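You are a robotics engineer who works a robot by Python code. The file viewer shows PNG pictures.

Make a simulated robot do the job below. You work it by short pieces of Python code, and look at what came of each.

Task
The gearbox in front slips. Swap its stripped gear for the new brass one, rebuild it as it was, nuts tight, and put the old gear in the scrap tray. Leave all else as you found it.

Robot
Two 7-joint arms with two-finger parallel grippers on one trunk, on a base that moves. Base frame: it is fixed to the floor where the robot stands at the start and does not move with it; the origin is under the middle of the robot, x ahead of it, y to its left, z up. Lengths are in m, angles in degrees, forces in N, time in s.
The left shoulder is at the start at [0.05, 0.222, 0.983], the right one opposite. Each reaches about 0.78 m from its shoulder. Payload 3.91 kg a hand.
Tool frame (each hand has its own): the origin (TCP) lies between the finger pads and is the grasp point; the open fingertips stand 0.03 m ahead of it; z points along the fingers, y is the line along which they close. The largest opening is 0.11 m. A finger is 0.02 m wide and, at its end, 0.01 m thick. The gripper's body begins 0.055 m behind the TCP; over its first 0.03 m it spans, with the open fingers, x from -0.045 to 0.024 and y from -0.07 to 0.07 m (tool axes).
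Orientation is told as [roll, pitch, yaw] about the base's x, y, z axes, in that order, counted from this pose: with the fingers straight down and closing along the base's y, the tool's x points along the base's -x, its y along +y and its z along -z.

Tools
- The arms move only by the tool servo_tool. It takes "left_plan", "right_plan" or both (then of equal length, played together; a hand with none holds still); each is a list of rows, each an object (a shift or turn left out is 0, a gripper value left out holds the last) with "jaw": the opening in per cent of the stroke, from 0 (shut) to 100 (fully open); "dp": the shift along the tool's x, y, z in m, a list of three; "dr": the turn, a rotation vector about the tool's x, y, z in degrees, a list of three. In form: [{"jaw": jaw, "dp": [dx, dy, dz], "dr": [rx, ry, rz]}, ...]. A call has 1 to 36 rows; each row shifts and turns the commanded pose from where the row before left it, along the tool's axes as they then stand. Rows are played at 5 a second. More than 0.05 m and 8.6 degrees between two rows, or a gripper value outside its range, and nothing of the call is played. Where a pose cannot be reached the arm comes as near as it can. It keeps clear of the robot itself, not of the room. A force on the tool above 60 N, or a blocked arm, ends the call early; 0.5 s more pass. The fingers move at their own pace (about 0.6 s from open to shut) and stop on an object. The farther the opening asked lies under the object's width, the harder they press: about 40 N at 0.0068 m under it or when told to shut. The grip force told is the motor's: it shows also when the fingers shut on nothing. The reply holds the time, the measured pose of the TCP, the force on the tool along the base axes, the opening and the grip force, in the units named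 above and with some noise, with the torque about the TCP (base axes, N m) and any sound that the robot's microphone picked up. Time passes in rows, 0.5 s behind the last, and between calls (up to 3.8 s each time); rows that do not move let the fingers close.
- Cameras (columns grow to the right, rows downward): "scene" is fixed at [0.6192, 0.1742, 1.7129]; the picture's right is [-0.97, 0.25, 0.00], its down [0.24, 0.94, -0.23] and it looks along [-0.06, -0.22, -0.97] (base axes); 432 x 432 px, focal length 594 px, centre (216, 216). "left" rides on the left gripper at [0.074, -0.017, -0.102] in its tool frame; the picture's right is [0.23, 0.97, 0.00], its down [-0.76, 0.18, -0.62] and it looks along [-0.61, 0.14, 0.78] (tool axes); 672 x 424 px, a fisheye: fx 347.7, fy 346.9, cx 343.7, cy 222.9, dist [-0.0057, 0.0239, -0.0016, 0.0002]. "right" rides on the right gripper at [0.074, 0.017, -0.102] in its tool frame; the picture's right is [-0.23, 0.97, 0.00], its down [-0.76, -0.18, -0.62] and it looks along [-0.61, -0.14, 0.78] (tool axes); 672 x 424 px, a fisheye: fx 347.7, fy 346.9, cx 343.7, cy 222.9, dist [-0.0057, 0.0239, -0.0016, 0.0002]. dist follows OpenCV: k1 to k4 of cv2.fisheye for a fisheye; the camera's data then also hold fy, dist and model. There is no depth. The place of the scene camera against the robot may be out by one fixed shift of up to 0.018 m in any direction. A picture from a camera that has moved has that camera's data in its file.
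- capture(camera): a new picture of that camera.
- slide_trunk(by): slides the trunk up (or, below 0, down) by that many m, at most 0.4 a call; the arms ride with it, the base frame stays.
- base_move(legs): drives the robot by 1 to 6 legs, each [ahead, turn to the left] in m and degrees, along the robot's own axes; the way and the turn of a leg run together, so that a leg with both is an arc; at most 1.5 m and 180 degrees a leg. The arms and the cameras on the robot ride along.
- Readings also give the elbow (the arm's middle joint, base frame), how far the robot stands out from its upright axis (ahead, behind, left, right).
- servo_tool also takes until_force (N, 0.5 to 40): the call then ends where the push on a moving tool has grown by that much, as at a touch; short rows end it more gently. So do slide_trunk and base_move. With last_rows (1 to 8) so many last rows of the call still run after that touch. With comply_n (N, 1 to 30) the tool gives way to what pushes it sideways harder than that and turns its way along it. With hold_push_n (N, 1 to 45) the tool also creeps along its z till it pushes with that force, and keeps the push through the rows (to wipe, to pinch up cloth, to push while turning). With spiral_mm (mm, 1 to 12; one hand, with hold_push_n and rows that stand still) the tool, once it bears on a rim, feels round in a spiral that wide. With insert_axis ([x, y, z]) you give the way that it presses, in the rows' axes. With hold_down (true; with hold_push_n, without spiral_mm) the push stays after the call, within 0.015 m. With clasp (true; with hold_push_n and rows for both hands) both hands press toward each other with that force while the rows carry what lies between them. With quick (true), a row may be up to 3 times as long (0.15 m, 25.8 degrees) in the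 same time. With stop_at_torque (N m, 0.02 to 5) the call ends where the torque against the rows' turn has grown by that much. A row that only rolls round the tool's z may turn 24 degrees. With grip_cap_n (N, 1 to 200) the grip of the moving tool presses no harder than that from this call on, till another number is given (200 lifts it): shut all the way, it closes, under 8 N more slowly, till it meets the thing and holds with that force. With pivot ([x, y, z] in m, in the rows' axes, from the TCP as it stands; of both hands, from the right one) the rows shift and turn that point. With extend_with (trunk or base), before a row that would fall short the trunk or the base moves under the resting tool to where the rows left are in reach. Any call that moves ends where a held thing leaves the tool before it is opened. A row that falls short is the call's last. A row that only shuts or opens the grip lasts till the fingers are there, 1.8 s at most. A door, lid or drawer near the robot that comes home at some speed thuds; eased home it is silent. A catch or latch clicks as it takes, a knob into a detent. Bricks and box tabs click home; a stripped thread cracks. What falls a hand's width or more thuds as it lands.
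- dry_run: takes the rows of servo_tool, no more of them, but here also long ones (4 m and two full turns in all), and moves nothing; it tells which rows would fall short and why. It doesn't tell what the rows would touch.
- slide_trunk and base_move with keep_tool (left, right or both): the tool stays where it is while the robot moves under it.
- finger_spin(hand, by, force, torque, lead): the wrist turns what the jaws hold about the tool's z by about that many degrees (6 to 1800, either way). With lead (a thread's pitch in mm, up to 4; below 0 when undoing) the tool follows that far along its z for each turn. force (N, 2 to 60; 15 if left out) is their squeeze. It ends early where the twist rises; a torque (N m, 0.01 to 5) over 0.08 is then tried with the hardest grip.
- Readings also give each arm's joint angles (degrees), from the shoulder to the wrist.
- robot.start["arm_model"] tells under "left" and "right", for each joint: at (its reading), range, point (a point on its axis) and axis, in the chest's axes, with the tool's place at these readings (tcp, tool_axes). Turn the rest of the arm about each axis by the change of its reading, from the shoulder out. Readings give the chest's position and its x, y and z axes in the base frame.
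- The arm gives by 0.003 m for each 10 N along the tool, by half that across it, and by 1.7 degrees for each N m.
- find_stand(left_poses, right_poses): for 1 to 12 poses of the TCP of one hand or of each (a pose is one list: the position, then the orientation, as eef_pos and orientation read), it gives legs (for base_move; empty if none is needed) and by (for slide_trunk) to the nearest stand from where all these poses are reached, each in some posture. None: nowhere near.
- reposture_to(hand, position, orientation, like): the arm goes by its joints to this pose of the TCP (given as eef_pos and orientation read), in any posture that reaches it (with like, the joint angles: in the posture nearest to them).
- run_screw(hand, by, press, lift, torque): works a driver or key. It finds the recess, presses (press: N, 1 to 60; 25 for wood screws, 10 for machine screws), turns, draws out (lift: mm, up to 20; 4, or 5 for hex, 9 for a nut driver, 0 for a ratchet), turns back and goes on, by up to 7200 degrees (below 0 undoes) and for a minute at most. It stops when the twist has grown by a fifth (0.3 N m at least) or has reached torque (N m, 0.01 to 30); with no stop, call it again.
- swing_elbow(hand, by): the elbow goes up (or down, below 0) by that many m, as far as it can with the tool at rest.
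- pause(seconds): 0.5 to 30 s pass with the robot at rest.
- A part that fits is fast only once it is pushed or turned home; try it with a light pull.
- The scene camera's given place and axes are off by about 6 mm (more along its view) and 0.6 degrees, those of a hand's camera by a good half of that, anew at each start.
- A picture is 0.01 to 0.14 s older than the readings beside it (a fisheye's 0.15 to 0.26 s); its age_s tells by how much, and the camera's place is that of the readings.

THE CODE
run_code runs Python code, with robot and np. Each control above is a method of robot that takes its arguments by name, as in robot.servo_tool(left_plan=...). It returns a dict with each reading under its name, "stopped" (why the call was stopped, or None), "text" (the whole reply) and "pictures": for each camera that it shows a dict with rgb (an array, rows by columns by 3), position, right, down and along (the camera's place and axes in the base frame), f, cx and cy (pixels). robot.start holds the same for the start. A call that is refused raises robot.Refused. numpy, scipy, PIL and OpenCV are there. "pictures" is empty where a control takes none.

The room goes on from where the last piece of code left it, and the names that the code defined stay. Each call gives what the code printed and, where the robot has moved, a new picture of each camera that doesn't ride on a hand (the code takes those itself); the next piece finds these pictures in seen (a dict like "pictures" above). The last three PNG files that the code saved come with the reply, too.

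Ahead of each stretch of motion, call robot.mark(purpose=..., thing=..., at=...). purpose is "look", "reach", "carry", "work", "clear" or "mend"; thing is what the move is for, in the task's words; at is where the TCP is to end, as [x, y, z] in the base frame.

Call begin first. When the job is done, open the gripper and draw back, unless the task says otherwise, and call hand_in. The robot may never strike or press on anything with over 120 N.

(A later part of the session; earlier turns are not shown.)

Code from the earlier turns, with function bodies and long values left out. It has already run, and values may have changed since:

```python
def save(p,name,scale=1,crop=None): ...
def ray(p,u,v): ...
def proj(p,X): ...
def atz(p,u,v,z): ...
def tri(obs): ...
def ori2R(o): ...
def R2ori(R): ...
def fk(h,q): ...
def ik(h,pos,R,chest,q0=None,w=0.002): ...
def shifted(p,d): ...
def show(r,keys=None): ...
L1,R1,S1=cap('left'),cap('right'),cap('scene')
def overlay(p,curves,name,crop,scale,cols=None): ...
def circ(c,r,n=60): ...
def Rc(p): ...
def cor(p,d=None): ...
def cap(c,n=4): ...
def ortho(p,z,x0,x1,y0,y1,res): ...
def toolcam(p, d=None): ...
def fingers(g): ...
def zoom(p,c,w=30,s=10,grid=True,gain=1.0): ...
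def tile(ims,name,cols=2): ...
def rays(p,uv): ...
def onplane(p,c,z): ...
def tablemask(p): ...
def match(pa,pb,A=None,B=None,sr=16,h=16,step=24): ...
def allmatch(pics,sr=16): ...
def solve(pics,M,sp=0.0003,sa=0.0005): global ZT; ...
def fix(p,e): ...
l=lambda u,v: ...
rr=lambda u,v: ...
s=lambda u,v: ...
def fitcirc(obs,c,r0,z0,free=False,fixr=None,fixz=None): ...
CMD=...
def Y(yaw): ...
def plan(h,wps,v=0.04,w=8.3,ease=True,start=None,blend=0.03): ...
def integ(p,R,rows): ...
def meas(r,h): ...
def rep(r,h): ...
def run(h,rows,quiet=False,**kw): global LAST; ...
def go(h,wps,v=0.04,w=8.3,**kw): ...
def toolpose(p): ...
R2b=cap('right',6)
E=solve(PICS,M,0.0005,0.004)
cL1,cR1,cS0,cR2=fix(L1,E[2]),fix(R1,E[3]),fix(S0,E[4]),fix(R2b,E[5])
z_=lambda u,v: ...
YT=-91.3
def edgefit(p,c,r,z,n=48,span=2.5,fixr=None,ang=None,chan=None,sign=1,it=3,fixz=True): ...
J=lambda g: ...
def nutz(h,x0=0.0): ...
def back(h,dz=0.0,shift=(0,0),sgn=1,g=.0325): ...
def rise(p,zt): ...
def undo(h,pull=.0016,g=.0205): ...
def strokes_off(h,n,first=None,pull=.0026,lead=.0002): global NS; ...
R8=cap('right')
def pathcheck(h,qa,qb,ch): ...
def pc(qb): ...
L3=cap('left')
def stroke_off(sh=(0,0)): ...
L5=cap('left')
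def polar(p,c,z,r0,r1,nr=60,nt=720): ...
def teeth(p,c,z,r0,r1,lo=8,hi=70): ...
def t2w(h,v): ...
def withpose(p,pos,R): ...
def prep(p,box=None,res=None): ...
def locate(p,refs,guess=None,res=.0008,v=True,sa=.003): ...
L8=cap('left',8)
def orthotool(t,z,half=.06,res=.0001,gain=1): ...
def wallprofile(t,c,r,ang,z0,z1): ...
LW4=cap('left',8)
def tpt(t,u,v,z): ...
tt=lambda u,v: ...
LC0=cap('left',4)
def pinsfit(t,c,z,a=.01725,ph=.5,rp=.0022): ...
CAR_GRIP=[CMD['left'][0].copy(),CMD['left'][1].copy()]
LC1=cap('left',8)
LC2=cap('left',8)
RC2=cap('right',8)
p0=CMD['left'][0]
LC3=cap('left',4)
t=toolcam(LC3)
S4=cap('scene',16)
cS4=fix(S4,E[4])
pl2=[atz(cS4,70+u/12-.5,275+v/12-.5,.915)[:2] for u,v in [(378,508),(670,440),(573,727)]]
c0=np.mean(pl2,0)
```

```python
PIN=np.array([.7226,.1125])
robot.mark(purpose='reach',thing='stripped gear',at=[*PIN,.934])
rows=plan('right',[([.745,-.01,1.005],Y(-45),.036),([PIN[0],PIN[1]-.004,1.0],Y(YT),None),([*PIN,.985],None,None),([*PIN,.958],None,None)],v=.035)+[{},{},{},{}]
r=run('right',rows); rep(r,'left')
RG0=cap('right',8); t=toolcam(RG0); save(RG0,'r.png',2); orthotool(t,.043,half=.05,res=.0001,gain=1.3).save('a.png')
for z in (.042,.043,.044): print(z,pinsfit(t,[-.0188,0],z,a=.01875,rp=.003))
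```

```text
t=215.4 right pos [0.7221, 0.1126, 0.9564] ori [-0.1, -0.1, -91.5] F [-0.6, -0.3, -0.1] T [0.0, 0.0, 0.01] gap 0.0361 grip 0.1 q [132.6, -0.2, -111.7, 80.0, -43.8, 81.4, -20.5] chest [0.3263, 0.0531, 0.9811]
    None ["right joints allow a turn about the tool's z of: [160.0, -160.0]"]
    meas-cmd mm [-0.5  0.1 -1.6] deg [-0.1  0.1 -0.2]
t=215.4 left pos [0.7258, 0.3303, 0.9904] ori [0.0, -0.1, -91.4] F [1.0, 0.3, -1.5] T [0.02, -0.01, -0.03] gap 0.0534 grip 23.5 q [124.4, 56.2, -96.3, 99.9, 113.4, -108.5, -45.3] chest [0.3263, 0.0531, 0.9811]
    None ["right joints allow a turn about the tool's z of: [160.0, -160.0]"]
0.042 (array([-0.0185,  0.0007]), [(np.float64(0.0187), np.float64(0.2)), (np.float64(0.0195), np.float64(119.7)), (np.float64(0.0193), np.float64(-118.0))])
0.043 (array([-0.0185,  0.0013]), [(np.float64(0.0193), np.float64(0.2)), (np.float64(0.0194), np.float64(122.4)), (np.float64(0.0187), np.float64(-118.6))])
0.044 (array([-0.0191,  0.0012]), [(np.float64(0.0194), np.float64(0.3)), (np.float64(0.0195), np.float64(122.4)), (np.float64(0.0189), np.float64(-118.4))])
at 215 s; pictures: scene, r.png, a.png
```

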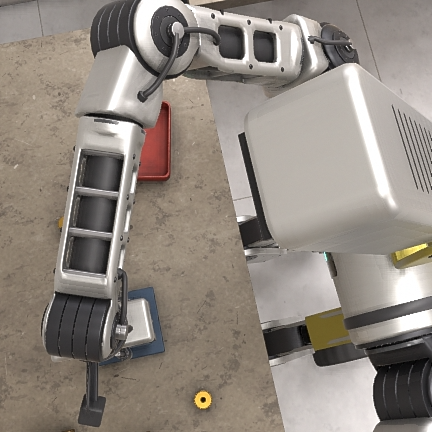

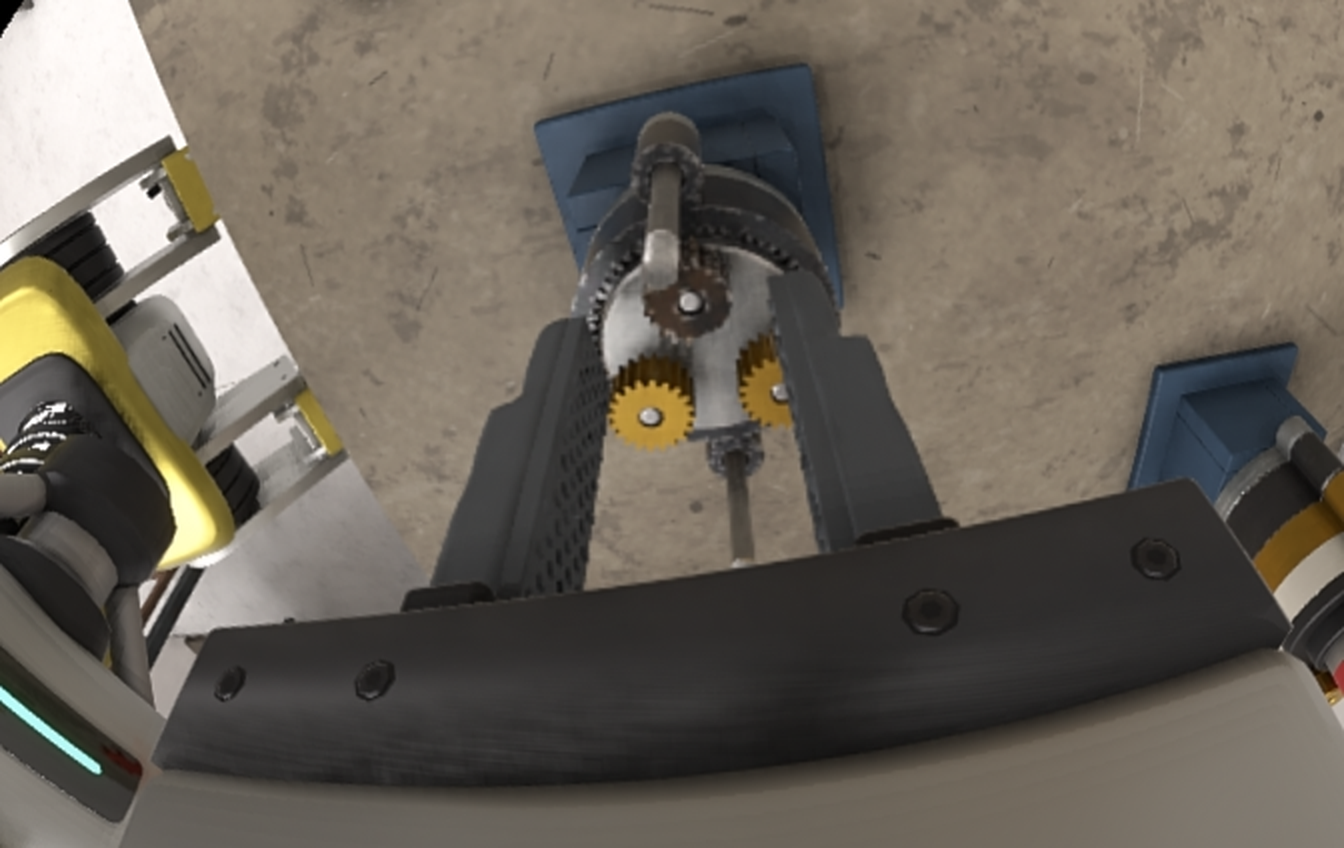

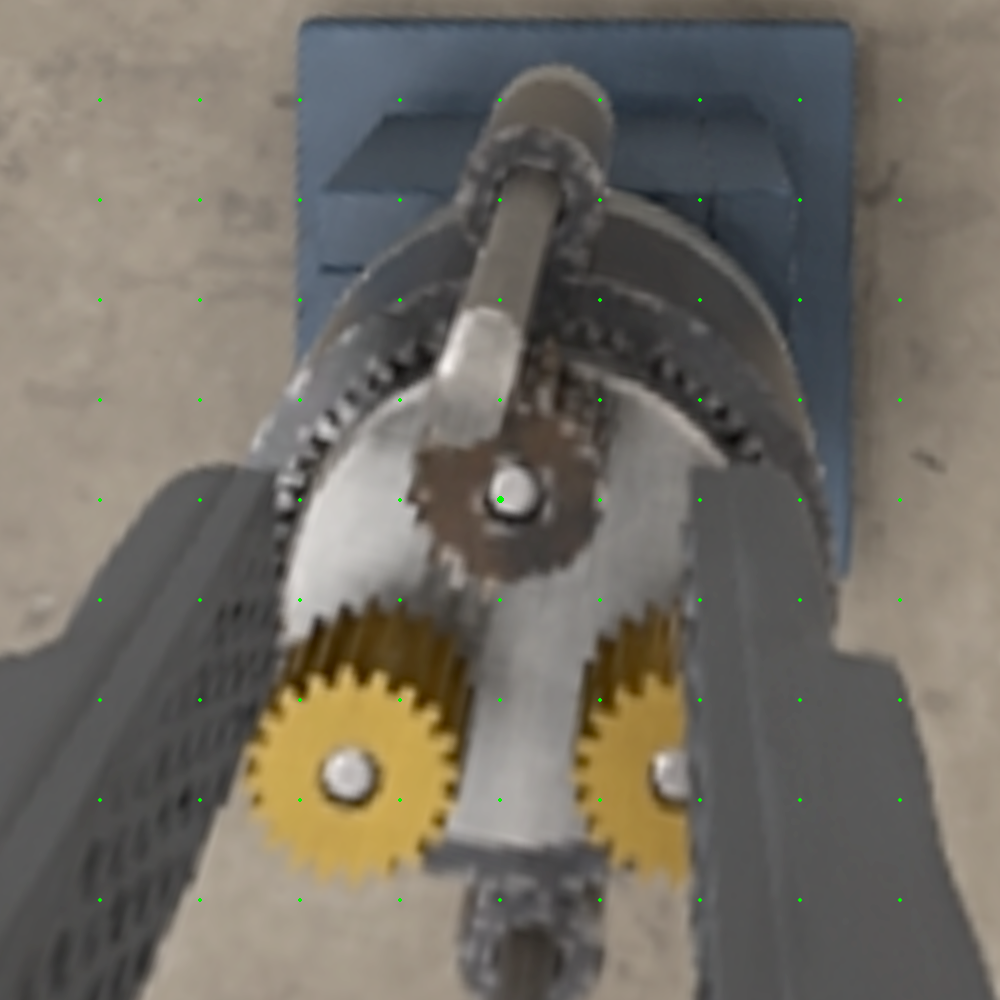

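```python
r=run('right',[{'dp':[.0006,.0013,.009]},{'dp':[0,0,.01]},{'dp':[0,0,.0045]},{},{'jaw':J(.0165)},{},{},{}])
GEAR_GRIP=[CMD['right'][0].copy(),CMD['right'][1].copy()]; print(GEAR_GRIP[0])
RG1=cap('right',8); t=toolcam(RG1); a=orthotool(t,.0195,half=.035,res=.0001,gain=1.3)
robot.mark(purpose='carry',thing='stripped gear',at=[.655,-.19,.835])
r=run('right',[{'dp':[0,0,-.002]}]*2+[{'dp':[0,0,-.005]}]*4+[{},{},{}],until_force=8)
RG2=cap('right',8); t=toolcam(RG2); b=orthotool(t,.0435,half=.035,res=.0001,gain=1.3); tile([a,b],'a.png'); save(RG2,'r.png',2)
```

```text
t=217.4 right pos [0.7225, 0.1123, 0.9326] ori [-0.2, -0.1, -91.5] F [-0.2, -0.4, 0.0] T [0.01, 0.01, -0.01] gap 0.0187 grip 10.5 q [130.6, -0.4, -112.9, 82.0, -45.5, 78.4, -19.4] chest [0.3263, 0.0531, 0.9811]
    None ["right joints allow a turn about the tool's z of: [160.0, -160.0]"]
    meas-cmd mm [-1.4 -0.8 -1.9] deg [-0.1  0.2 -0.2]
[0.72391328 0.11307035 0.9345    ]
t=219.4 right pos [0.7228, 0.1122, 0.9573] ori [-0.2, -0.1, -91.5] F [-0.2, 0.9, -0.1] T [-0.04, 0.0, -0.04] gap 0.0187 grip 10.2 q [132.0, -0.4, -111.2, 79.1, -44.3, 82.1, -20.5] chest [0.3263, 0.0531, 0.9811]
    None ["right joints allow a turn about the tool's z of: [160.0, -160.0]"]
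    meas-cmd mm [-1.1 -0.9 -1.2] deg [-0.1  0.2 -0.2]
at 219 s; pictures: scene, a.png, r.png
```

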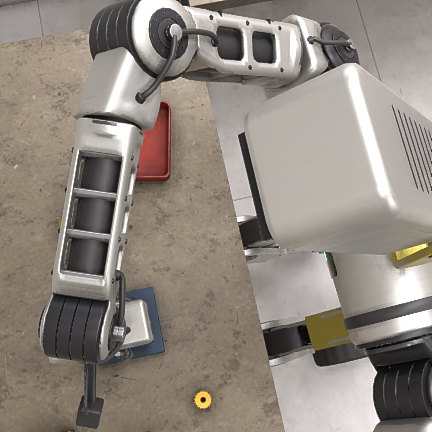

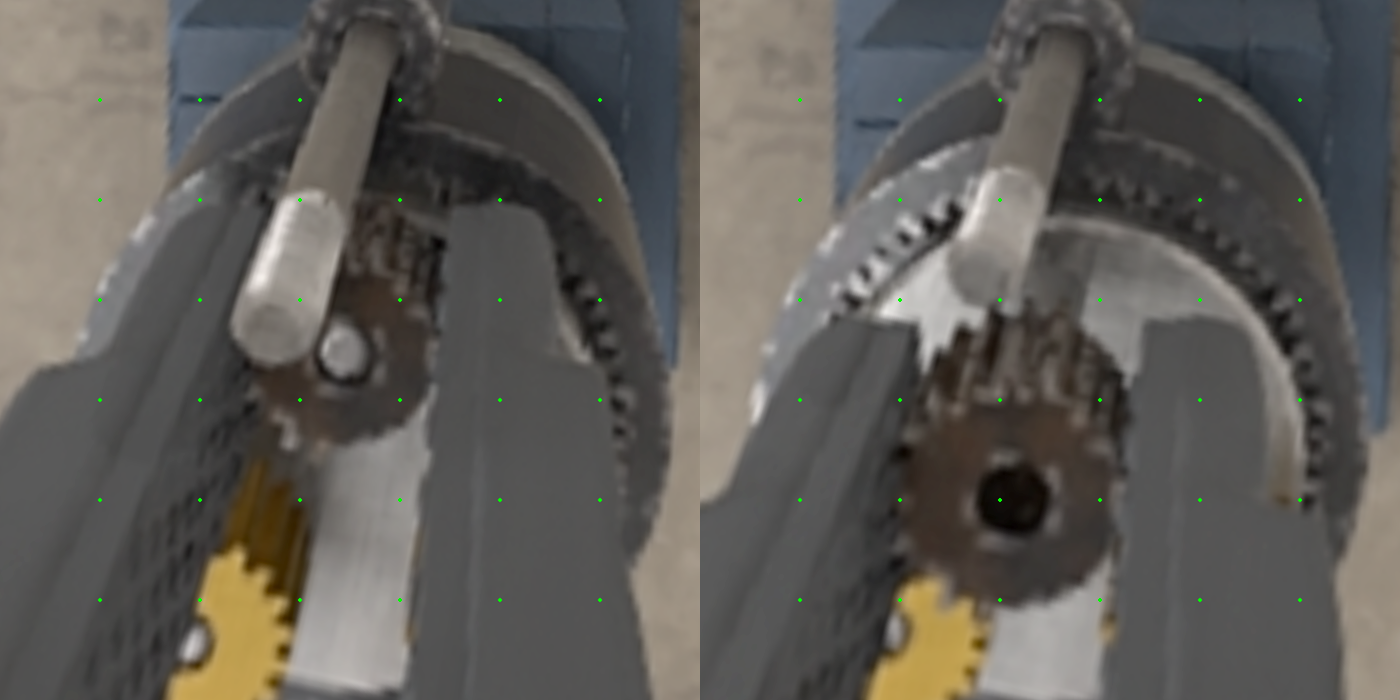

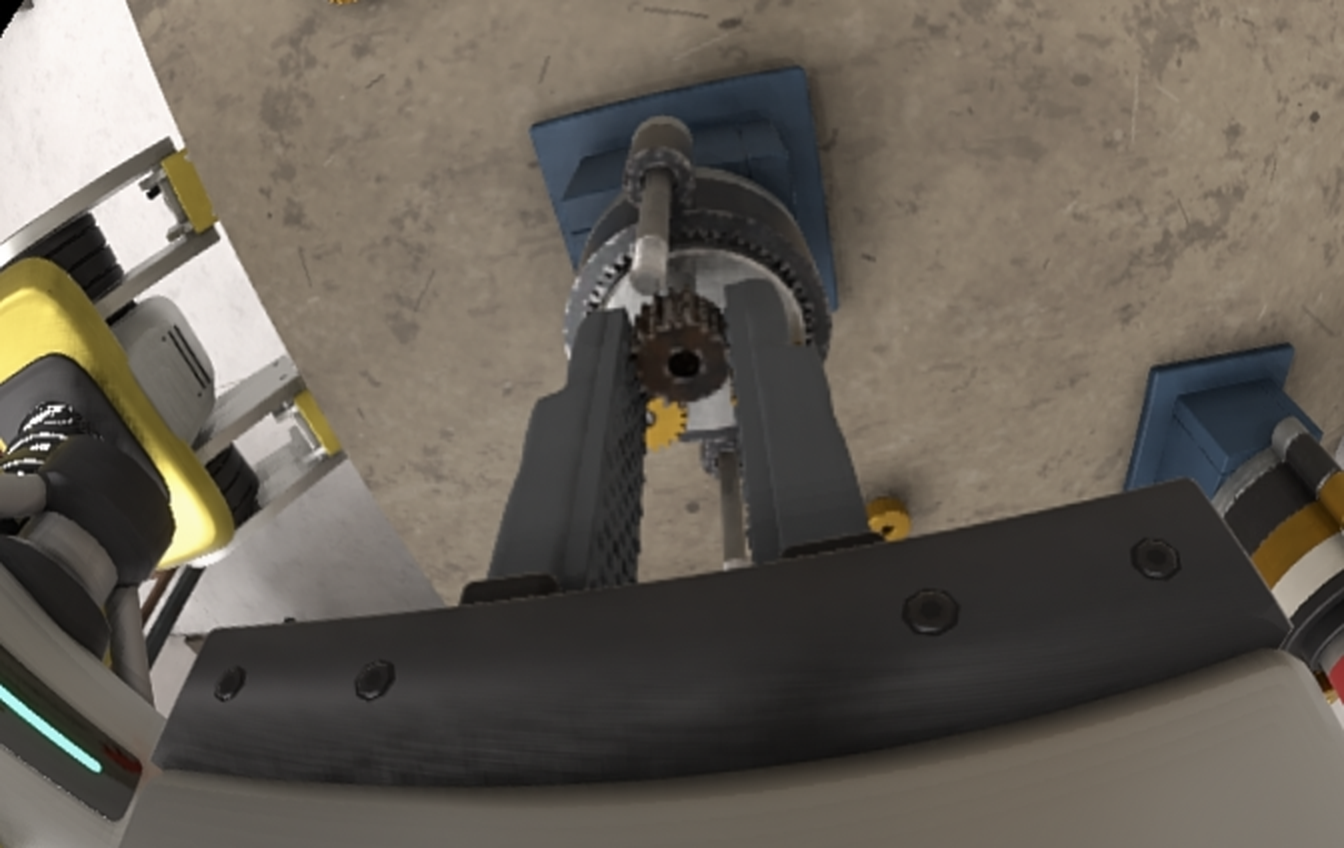

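```python
TR=atz(cS4,347/2.5-.5,349/2.5-.5,.822)[:2]; print(TR)
p0=CMD['right'][0]
rows=plan('right',[([p0[0],p0[1],.993],None,None),([.715,.08,1.0],Y(-100),None),([.675,-.09,.985],Y(-150),None),([*(TR+[.002,.015]),.90],Y(-178),None),([*TR,.845],Y(-180),None)])
print(len(rows),robot.dry_run(right_plan=rows)['text'])
robot.mark(purpose='carry',thing='stripped gear',at=[*TR,.834])
r=run('right',rows)
r=run('right',[{'dp':[0,0,.002]}]*9,until_force=3)
RG3=cap('right',2); save(RG3,'r.png',2)
```

```text
[ 0.64086524 -0.18697311]
15 every row is in reach
t=222.9 right pos [0.6383, -0.1869, 0.8443] ori [0.2, -0.2, 179.9] F [0.1, 0.3, -0.3] T [-0.03, -0.01, 0.02] gap 0.0187 grip 10.5 q [131.9, 65.2, -123.6, 133.5, -74.3, 83.0, 62.6] chest [0.3281, 0.053, 0.9802]
    None ["right joints allow a turn about the tool's z of: [110.0, -230.0]"]
    meas-cmd mm [-2.6  0.1 -0.7] deg [-0.2  0.2 -0.1]
t=224.9 right pos [0.6394, -0.1867, 0.8343] ori [0.2, -0.2, 179.9] F [-0.3, 0.2, 0.5] T [0.04, 0.03, 0.0] gap 0.0187 grip 10.5 q [130.4, 65.3, -124.3, 133.8, -76.2, 81.9, 62.9] chest [0.3281, 0.0529, 0.9802]
    stopped in row 8 (right hand): the force on the tool changed by as much as was asked; the commanded pose now lies on the row's line, as far along as the tool got ["right joints allow a turn about the tool's z of: [110.0, -230.0]", "stopped in row 8 (right hand): the force on the tool changed by as much as was asked; the commanded pose now lies on the row's line, as far along as the tool got"]
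    meas-cmd mm [-1.5  0.3  7.3] deg [-0.2  0.2 -0.1]
at 225 s; pictures: scene, r.png
```

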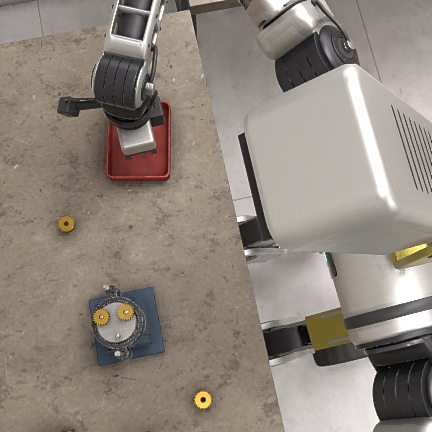

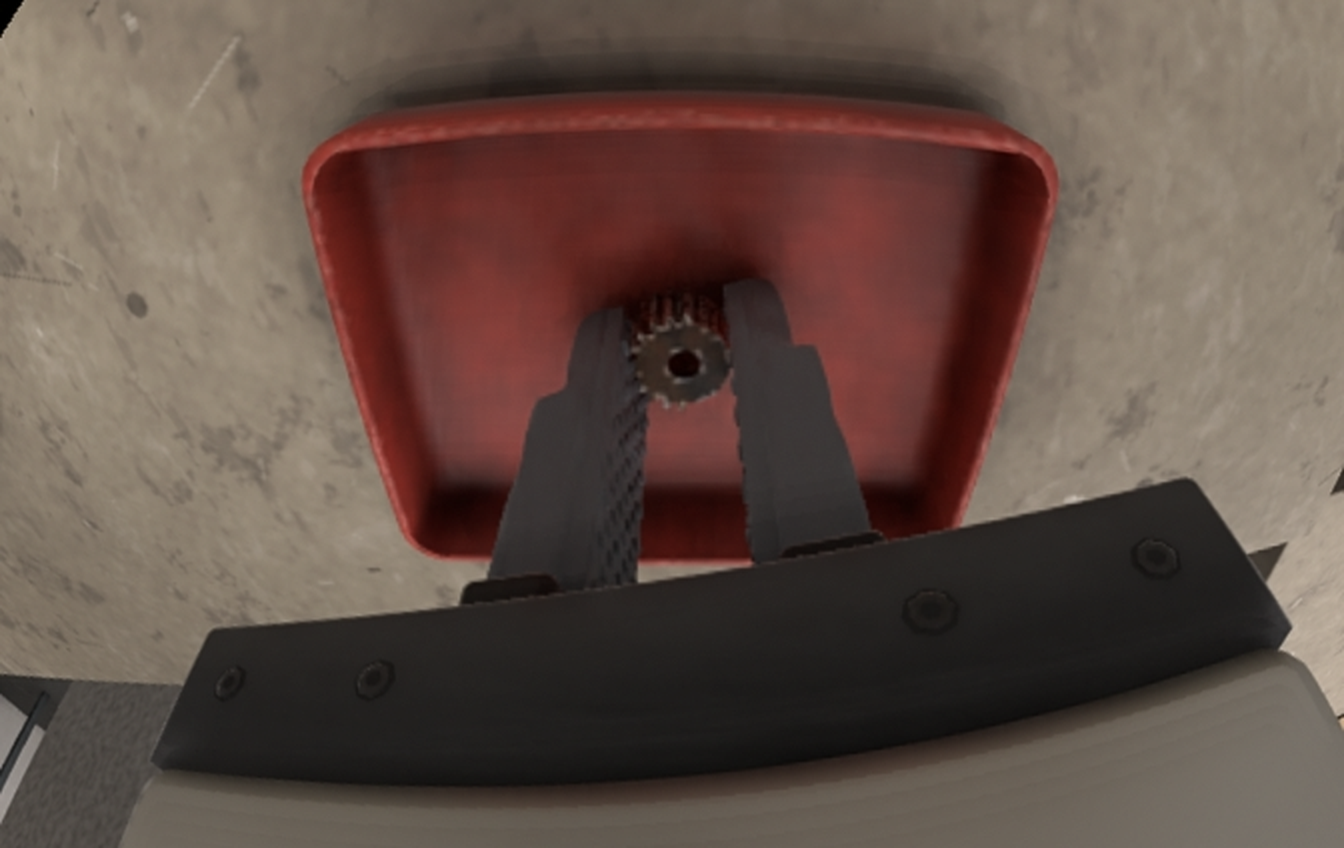

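```python
Gt=tri([(cor(R8),298.6,288.3),(cR2,502.3,236),(cor(L3),598,255.3),(cR1,280.2,234.2)]); print(Gt)
CMD['right']=[np.array([*TR,.8343]),Y(-180)]
robot.mark(purpose='clear',thing='stripped gear',at=[*TR,.88])
r=run('right',[{'jaw':J(.036)},{},{'dp':[0,0,-.015]},{'dp':[0,0,-.03]}],quiet=True)
robot.mark(purpose='reach',thing='new brass gear',at=[.9675,-.2,.831])
r=go('right',[([.69,-.195,.92],Y(-205),None),([.80,-.21,.92],Y(-260),None)])
c0=np.array(r['robot x, y, heading'])
r=robot.base_move(legs=[[0.04,0]]); rep(r,'right');rep(r,'left'); print(c0,r['robot x, y, heading'])
CMD['right']=meas(r,'right'); CMD['left']=meas(r,'left')
LC4=cap('left',2); print(pinsfit(toolcam(LC4),[-.0063,0],.0106))
rows=plan('right',[([.94,-.205,.90],Y(-270),None),([.9675,-.2,.875],None,None)],v=.035)+[{},{},{},{}]
print(robot.dry_run(right_plan=rows)['text'])
RG4=cap('right',2); save(RG4,'r.png',2)
```

```text
(array([ 0.9671, -0.1982,  0.8114]), [0.0011, 0.0007, 0.002, 0.0011])
t=229.3 right pos [0.7996, -0.2102, 0.9192] ori [0.3, 0.0, 100.1] F [-0.6, -0.3, 0.6] T [-0.02, 0.03, -0.04] gap 0.0357 grip 0.0 q [130.8, 44.1, -125.4, 89.4, -61.7, 86.6, 115.7] chest [0.3281, 0.0529, 0.9804]
    None ["right joints allow a turn about the tool's z of: [60.0, -290.0]"]
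    meas-cmd mm [-0.4 -0.2 -0.8] deg [-0.1  0.3  0.1]
t=230.3 right pos [0.8388, -0.2096, 0.9188] ori [0.2, 0.0, 100.2] F [-0.6, -0.2, 0.4] T [-0.02, 0.05, -0.02] gap 0.0357 grip 0.0 q [130.9, 44.2, -125.4, 89.6, -61.8, 86.6, 115.7] chest [0.3661, 0.0532, 0.9796]
t=230.3 left pos [0.7661, 0.3287, 0.9891] ori [0.0, -0.1, -91.4] F [0.2, 0.1, -1.7] T [0.02, 0.0, 0.01] gap 0.0534 grip 23.6 q [124.5, 56.2, -96.3, 99.8, 113.5, -108.6, -45.3] chest [0.3661, 0.0532, 0.9796]
[0.3269 0.0536 0.2   ] [0.3662, 0.0502, 0.3]
(array([-0.0062,  0.    ]), [(np.float64(0.0173), np.float64(0.6)), (np.float64(0.0175), np.float64(119.8)), (np.float64(0.0176), np.float64(-119.3))])
every row is in reach
at 230 s; pictures: scene, r.png
```

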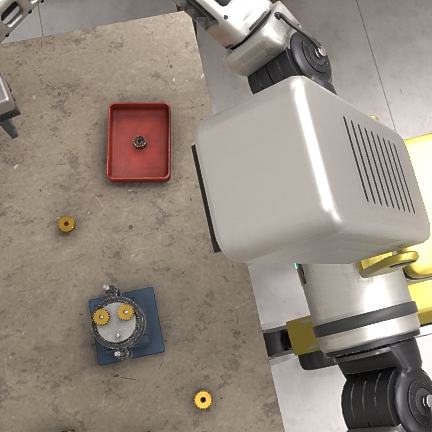

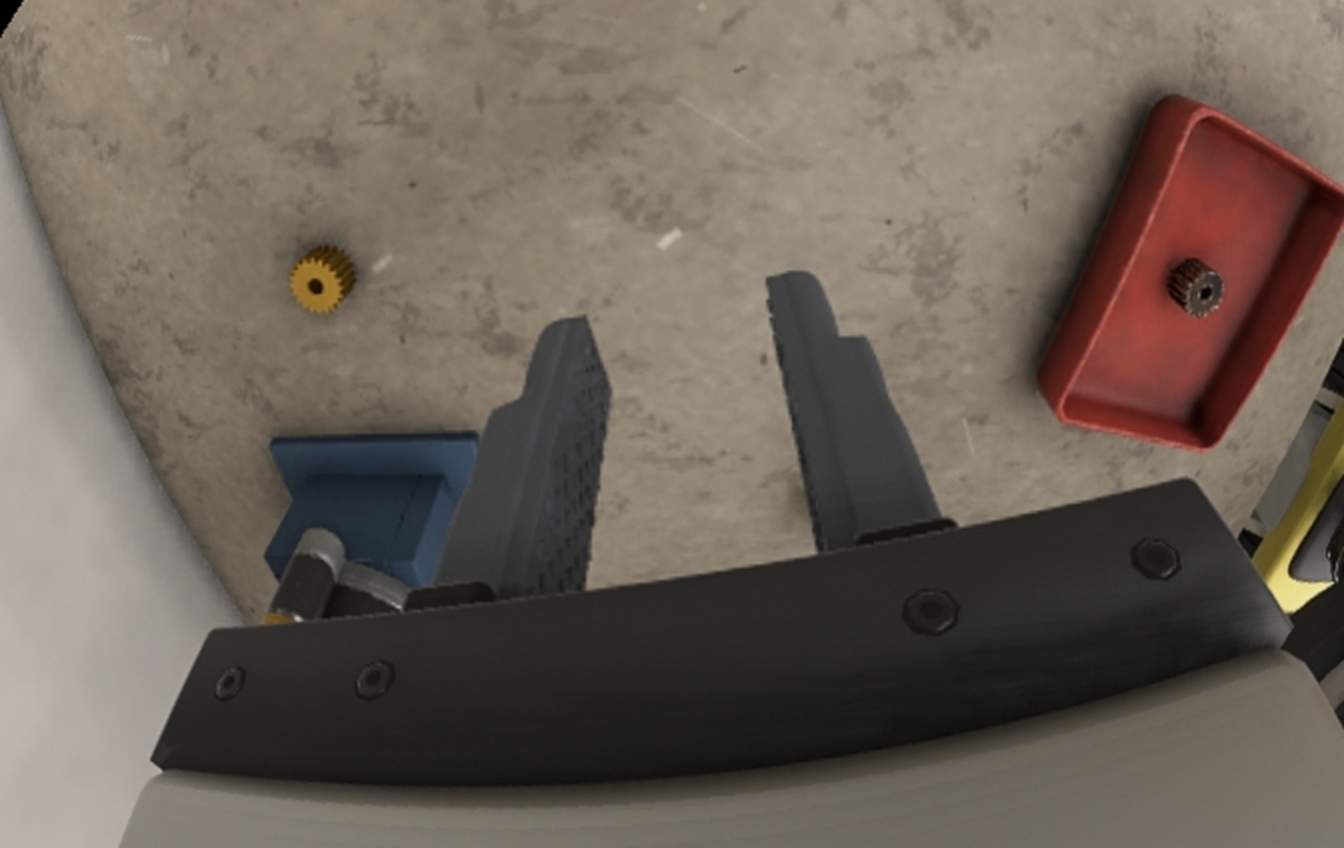

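```python
tp=np.array([.3918,-.0967,1.1287])
cs=[]
def boxpts(x0,x1,y0,y1,z0,z1):
    t=np.linspace(0,1,12)[:,None]; C=np.array([[x,y,z] for x in (x0,x1) for y in (y0,y1) for z in (z0,z1)]); out=[]
    for i in range(8):
        for j in range(i+1,8):
            if (C[i]!=C[j]).sum()==1: out.append(C[i]*(1-t)+C[j]*t)
    return np.vstack(out)
cs=[tp+boxpts(-.045,.024,-.07,.07,-.085,-.055)@Y(0).T, tp+boxpts(-.01,.01,.055,.065,-.04,.03)@Y(0).T]
a=overlay(cS0,cs,None,(290,0,432,142),7)
for uv in [(787,77),(803,140),(855,130),(800,20)]:
    print([ (Y(0).T@(atz(cS0,uv[0]/2.5-.5,uv[1]/2.5-.5,tp[2]+dz)-tp)).round(3).tolist() for dz in (.06,.08,.10,.12,.14)])
b=zoom(S1,(50,170),70,7,grid=False,gain=1.5)
tile([a,b],'a.png')
c4=cor(RG4); print('gear',atz(c4,315.5/2-.5,286/2-.5,.8114),'plate',atz(c4,272/2,438/2,.803),atz(c4,477/2,433/2,.803),'lug',atz(c4,320/2,530/2,.86))
```

```text
[[-0.044, -0.013, -0.06], [-0.051, -0.002, -0.08], [-0.058, 0.009, -0.1], [-0.064, 0.019, -0.12], [-0.071, 0.03, -0.14]]
[[-0.046, 0.015, -0.06], [-0.053, 0.025, -0.08], [-0.059, 0.034, -0.1], [-0.066, 0.044, -0.12], [-0.072, 0.054, -0.14]]
[[-0.025, 0.016, -0.06], [-0.032, 0.025, -0.08], [-0.04, 0.035, -0.1], [-0.047, 0.045, -0.12], [-0.055, 0.054, -0.14]]
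[[-0.032, -0.036, -0.06], [-0.039, -0.024, -0.08], [-0.047, -0.013, -0.1], [-0.054, -0.001, -0.12], [-0.061, 0.01, -0.14]]
gear [ 0.96732917 -0.19583241  0.8114    ] plate [ 1.02157639 -0.12437306  0.803     ] [ 0.92349269 -0.12125125  0.803     ] lug [ 0.97058882 -0.12433081  0.86      ]
at 230 s; pictures: a.png
```

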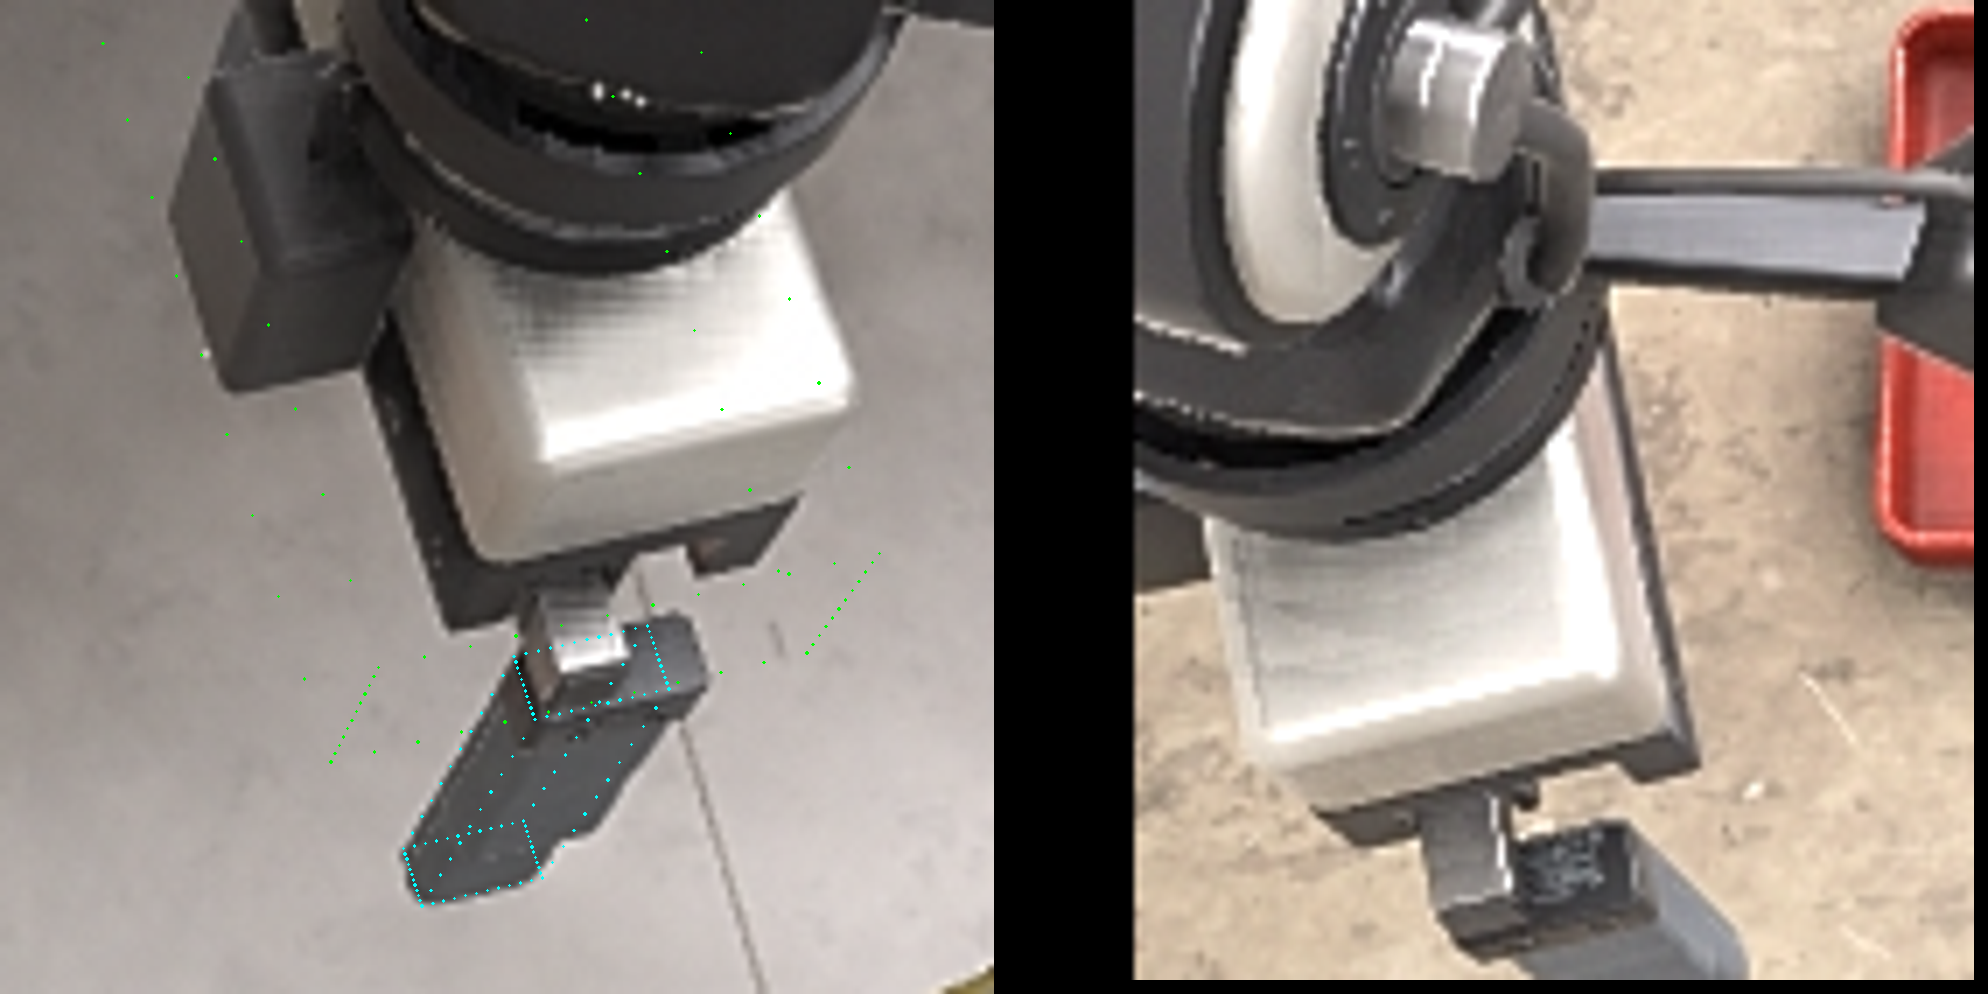

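```python
rows=plan('right',[([.94,-.205,.90],Y(-270),None),([.9673,-.1975,.878],None,None),([.9673,-.1975,.858],None,None)],v=.03)+[{},{},{},{}]
r=run('right',rows)
RG5=cap('right',8); t=toolcam(RG5); save(RG5,'r.png',2)
zz=.858-.8114
for z in (zz-.001,zz,zz+.001):
    c=edgefit(t,[0,0],.003,z,span=2.5,sign=1,it=6); print(z,c,teeth(t,c[0],z,.008,.013,14,32)[:3])
orthotool(t,zz,half=.03,res=.00006,gain=1.3).save('a.png')
```

```text
t=232.6 right pos [0.9671, -0.1974, 0.8591] ori [0.0, 0.0, 89.8] F [-1.0, 0.1, 0.7] T [0.02, 0.0, -0.01] gap 0.0357 grip 0.1 q [109.2, 22.4, -123.1, 45.7, -59.6, 85.5, 107.2] chest [0.3661, 0.0532, 0.9796]
    None ["right joints allow a turn about the tool's z of: [70.0, -280.0]"]
    meas-cmd mm [-0.2  0.1  1.1] deg [ 0.  -0.  -0.2]
0.045599999999999974 (array([-0.0001, -0.001 ]), np.float64(0.0031), 0.12) (np.int64(20), np.float64(0.0099), array([ 2.8,  6.5, 15.2,  4.2,  1.1]))
0.046599999999999975 (array([-0.0005, -0.0011]), np.float64(0.0031), 0.1) (np.int64(20), np.float64(0.0099), array([ 2.4,  7.9, 15. ,  2.9,  1.5]))
0.047599999999999976 (array([-0.001 , -0.0012]), np.float64(0.0032), 0.11) (np.int64(20), np.float64(0.0099), array([ 2.5,  7.8, 15. ,  3. ,  1.4]))
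at 233 s; pictures: scene, r.png, a.png
```

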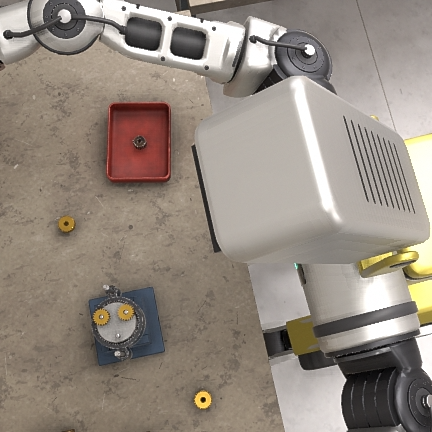

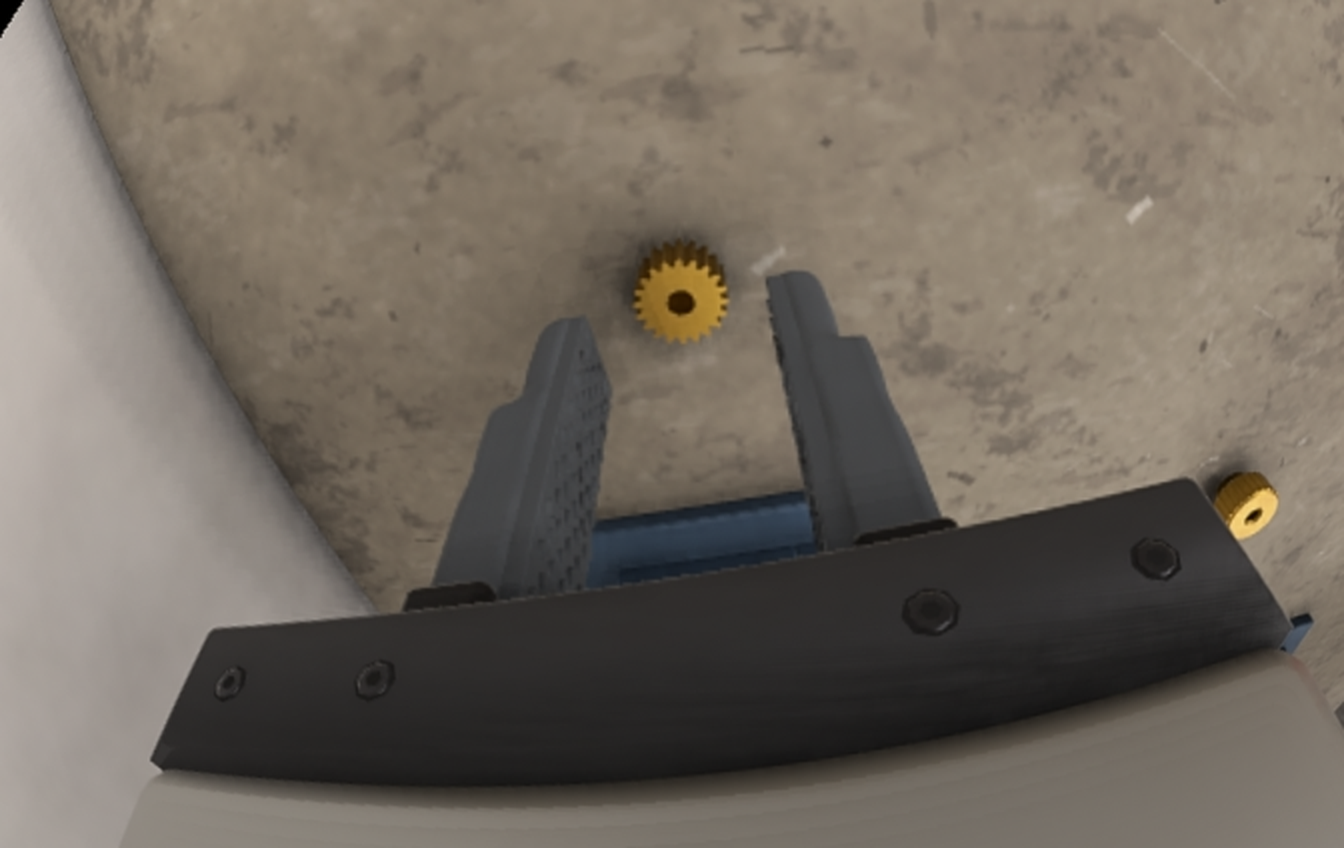

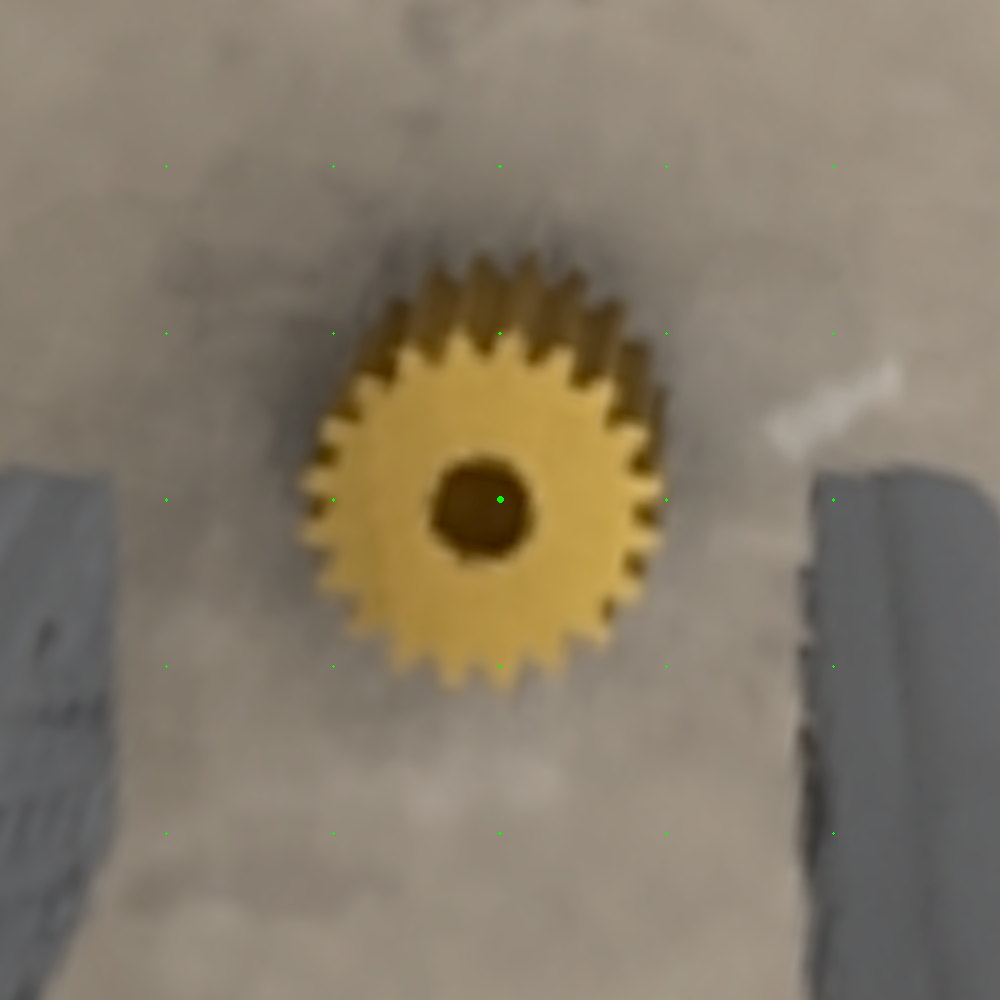

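```python
r=run('right',[{'dp':[-.0005,-.0011,.01]},{'dp':[0,0,.012]},{'dp':[0,0,.0048]},{},{'jaw':J(.0165)},{},{},{}])
RG6=cap('right',8)
robot.mark(purpose='carry',thing='new brass gear',at=[*PIN,.934])
r=run('right',[{'dp':[0,0,-.006]},{'dp':[0,0,-.016]},{'dp':[.004,.012,-.02]},{},{}])
RG7=cap('right',8); t=toolcam(RG7)
def phase(p,c,z,n,r0,r1,ang=None,chan=None,sign=1):
    im,rs=polar(p,c,z,r0,r1,nr=12); a=im.astype(float); g=((a[...,0]-a[...,2]) if chan=='y' else a.mean(2)).mean(0)*sign
    th=np.linspace(0,2*np.pi,720,endpoint=False); w=np.ones(720)
    if ang is not None:
        d=(np.degrees(th)-ang[0]+180)%360-180; w=np.where(abs(d)<ang[1],np.cos(d/ang[1]*np.pi/2)**2,0)
    k=int(720/n); sm=np.convolve(np.r_[g,g,g],np.ones(k)/k,'same')[720:1440]
    F=((g-sm)*w*np.exp(1j*n*th)).sum()/w.sum(); return round(np.degrees(np.angle(F))/n,2),round(abs(F),1)
for z in (.0185,.0195,.0205):
    c=edgefit(t,[0,0],.003,z,span=2.5,sign=1,it=6); print(z,c,phase(t,c[0],z,20,.0095,.0105,chan='y'))
orthotool(t,.0195,half=.03,res=.00006,gain=1.3).save('a.png')
t0=toolcam(RG0)
for c_ in ([-.0276,-.015],):
    c=edgefit(t0,c_,.003,.043,span=1.2,sign=1,it=5); print('planet -120',c,phase(t0,c[0],.043,20,.0095,.0105,chan='y'))
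print('planet +120',phase(t0,[-.0275,.0177],.043,20,.0095,.0105,chan='y',ang=(-90,90)))
t8=toolcam(L8); print('white ring teeth',[phase(t8,[-.0002,.0002],.056,58,.0283,.0295,ang=(a,35)) for a in (60,180,-60)])
print('white planets',[phase(t8,np.array([.0003,-.0002])+.0173*np.array([np.cos(a),np.sin(a)]),.056,23,.011,.012,ang=(np.degrees(a)+180,120)) for a in np.radians([.6,120.1,-119.7])])
tw=toolcam(LW4); print('white in hand',phase(tw,[-.0005,.0005],.004,58,.0283,.0295)); orthotool(tw,.0205,half=.04,res=.00007,gain=1.5).save('b.png')
```

```text
t=234.6 right pos [0.9691, -0.1969, 0.832] ori [0.0, 0.0, 89.8] F [-0.3, -0.4, 0.4] T [0.0, 0.0, 0.01] gap 0.0186 grip 11.9 q [106.7, 22.7, -123.3, 46.5, -60.4, 82.5, 107.7] chest [0.3661, 0.0532, 0.9796]
    None ["right joints allow a turn about the tool's z of: [70.0, -280.0]"]
    meas-cmd mm [0.7 0.1 0.8] deg [ 0.  -0.  -0.2]
t=235.7 right pos [0.9569, -0.2013, 0.8749] ori [-0.1, 0.0, 89.8] F [-0.5, 0.6, -1.4] T [0.01, -0.04, 0.0] gap 0.0186 grip 11.3 q [111.9, 24.9, -122.6, 50.2, -60.3, 86.3, 109.0] chest [0.3662, 0.0532, 0.9795]
    None ["right joints allow a turn about the tool's z of: [70.0, -280.0]"]
    meas-cmd mm [ 0.5 -0.3  1.7] deg [-0.  -0.1 -0.2]
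0.0185 (array([-0., -0.]), np.float64(0.0031), 0.12) (np.float64(-7.59), np.float64(4.1))
0.0195 (array([-0.0006, -0.0002]), np.float64(0.0032), 0.12) (np.float64(-7.78), np.float64(4.2))
0.0205 (array([-0.0012, -0.0003]), np.float64(0.0032), 0.11) (np.float64(-7.74), np.float64(4.2))
planet -120 (array([-0.0275, -0.0152]), np.float64(0.0033), 0.12) (np.float64(-2.17), np.float64(6.2))
planet +120 (np.float64(-0.05), np.float64(5.6))
white ring teeth [(np.float64(2.5), np.float64(19.6)), (np.float64(2.59), np.float64(19.0)), (np.float64(2.35), np.float64(21.2))]
white planets [(np.float64(5.8), np.float64(19.8)), (np.float64(6.47), np.float64(18.5)), (np.float64(6.75), np.float64(20.3))]
white in hand (np.float64(2.74), np.float64(8.5))
at 236 s; pictures: scene, a.png, b.png
```

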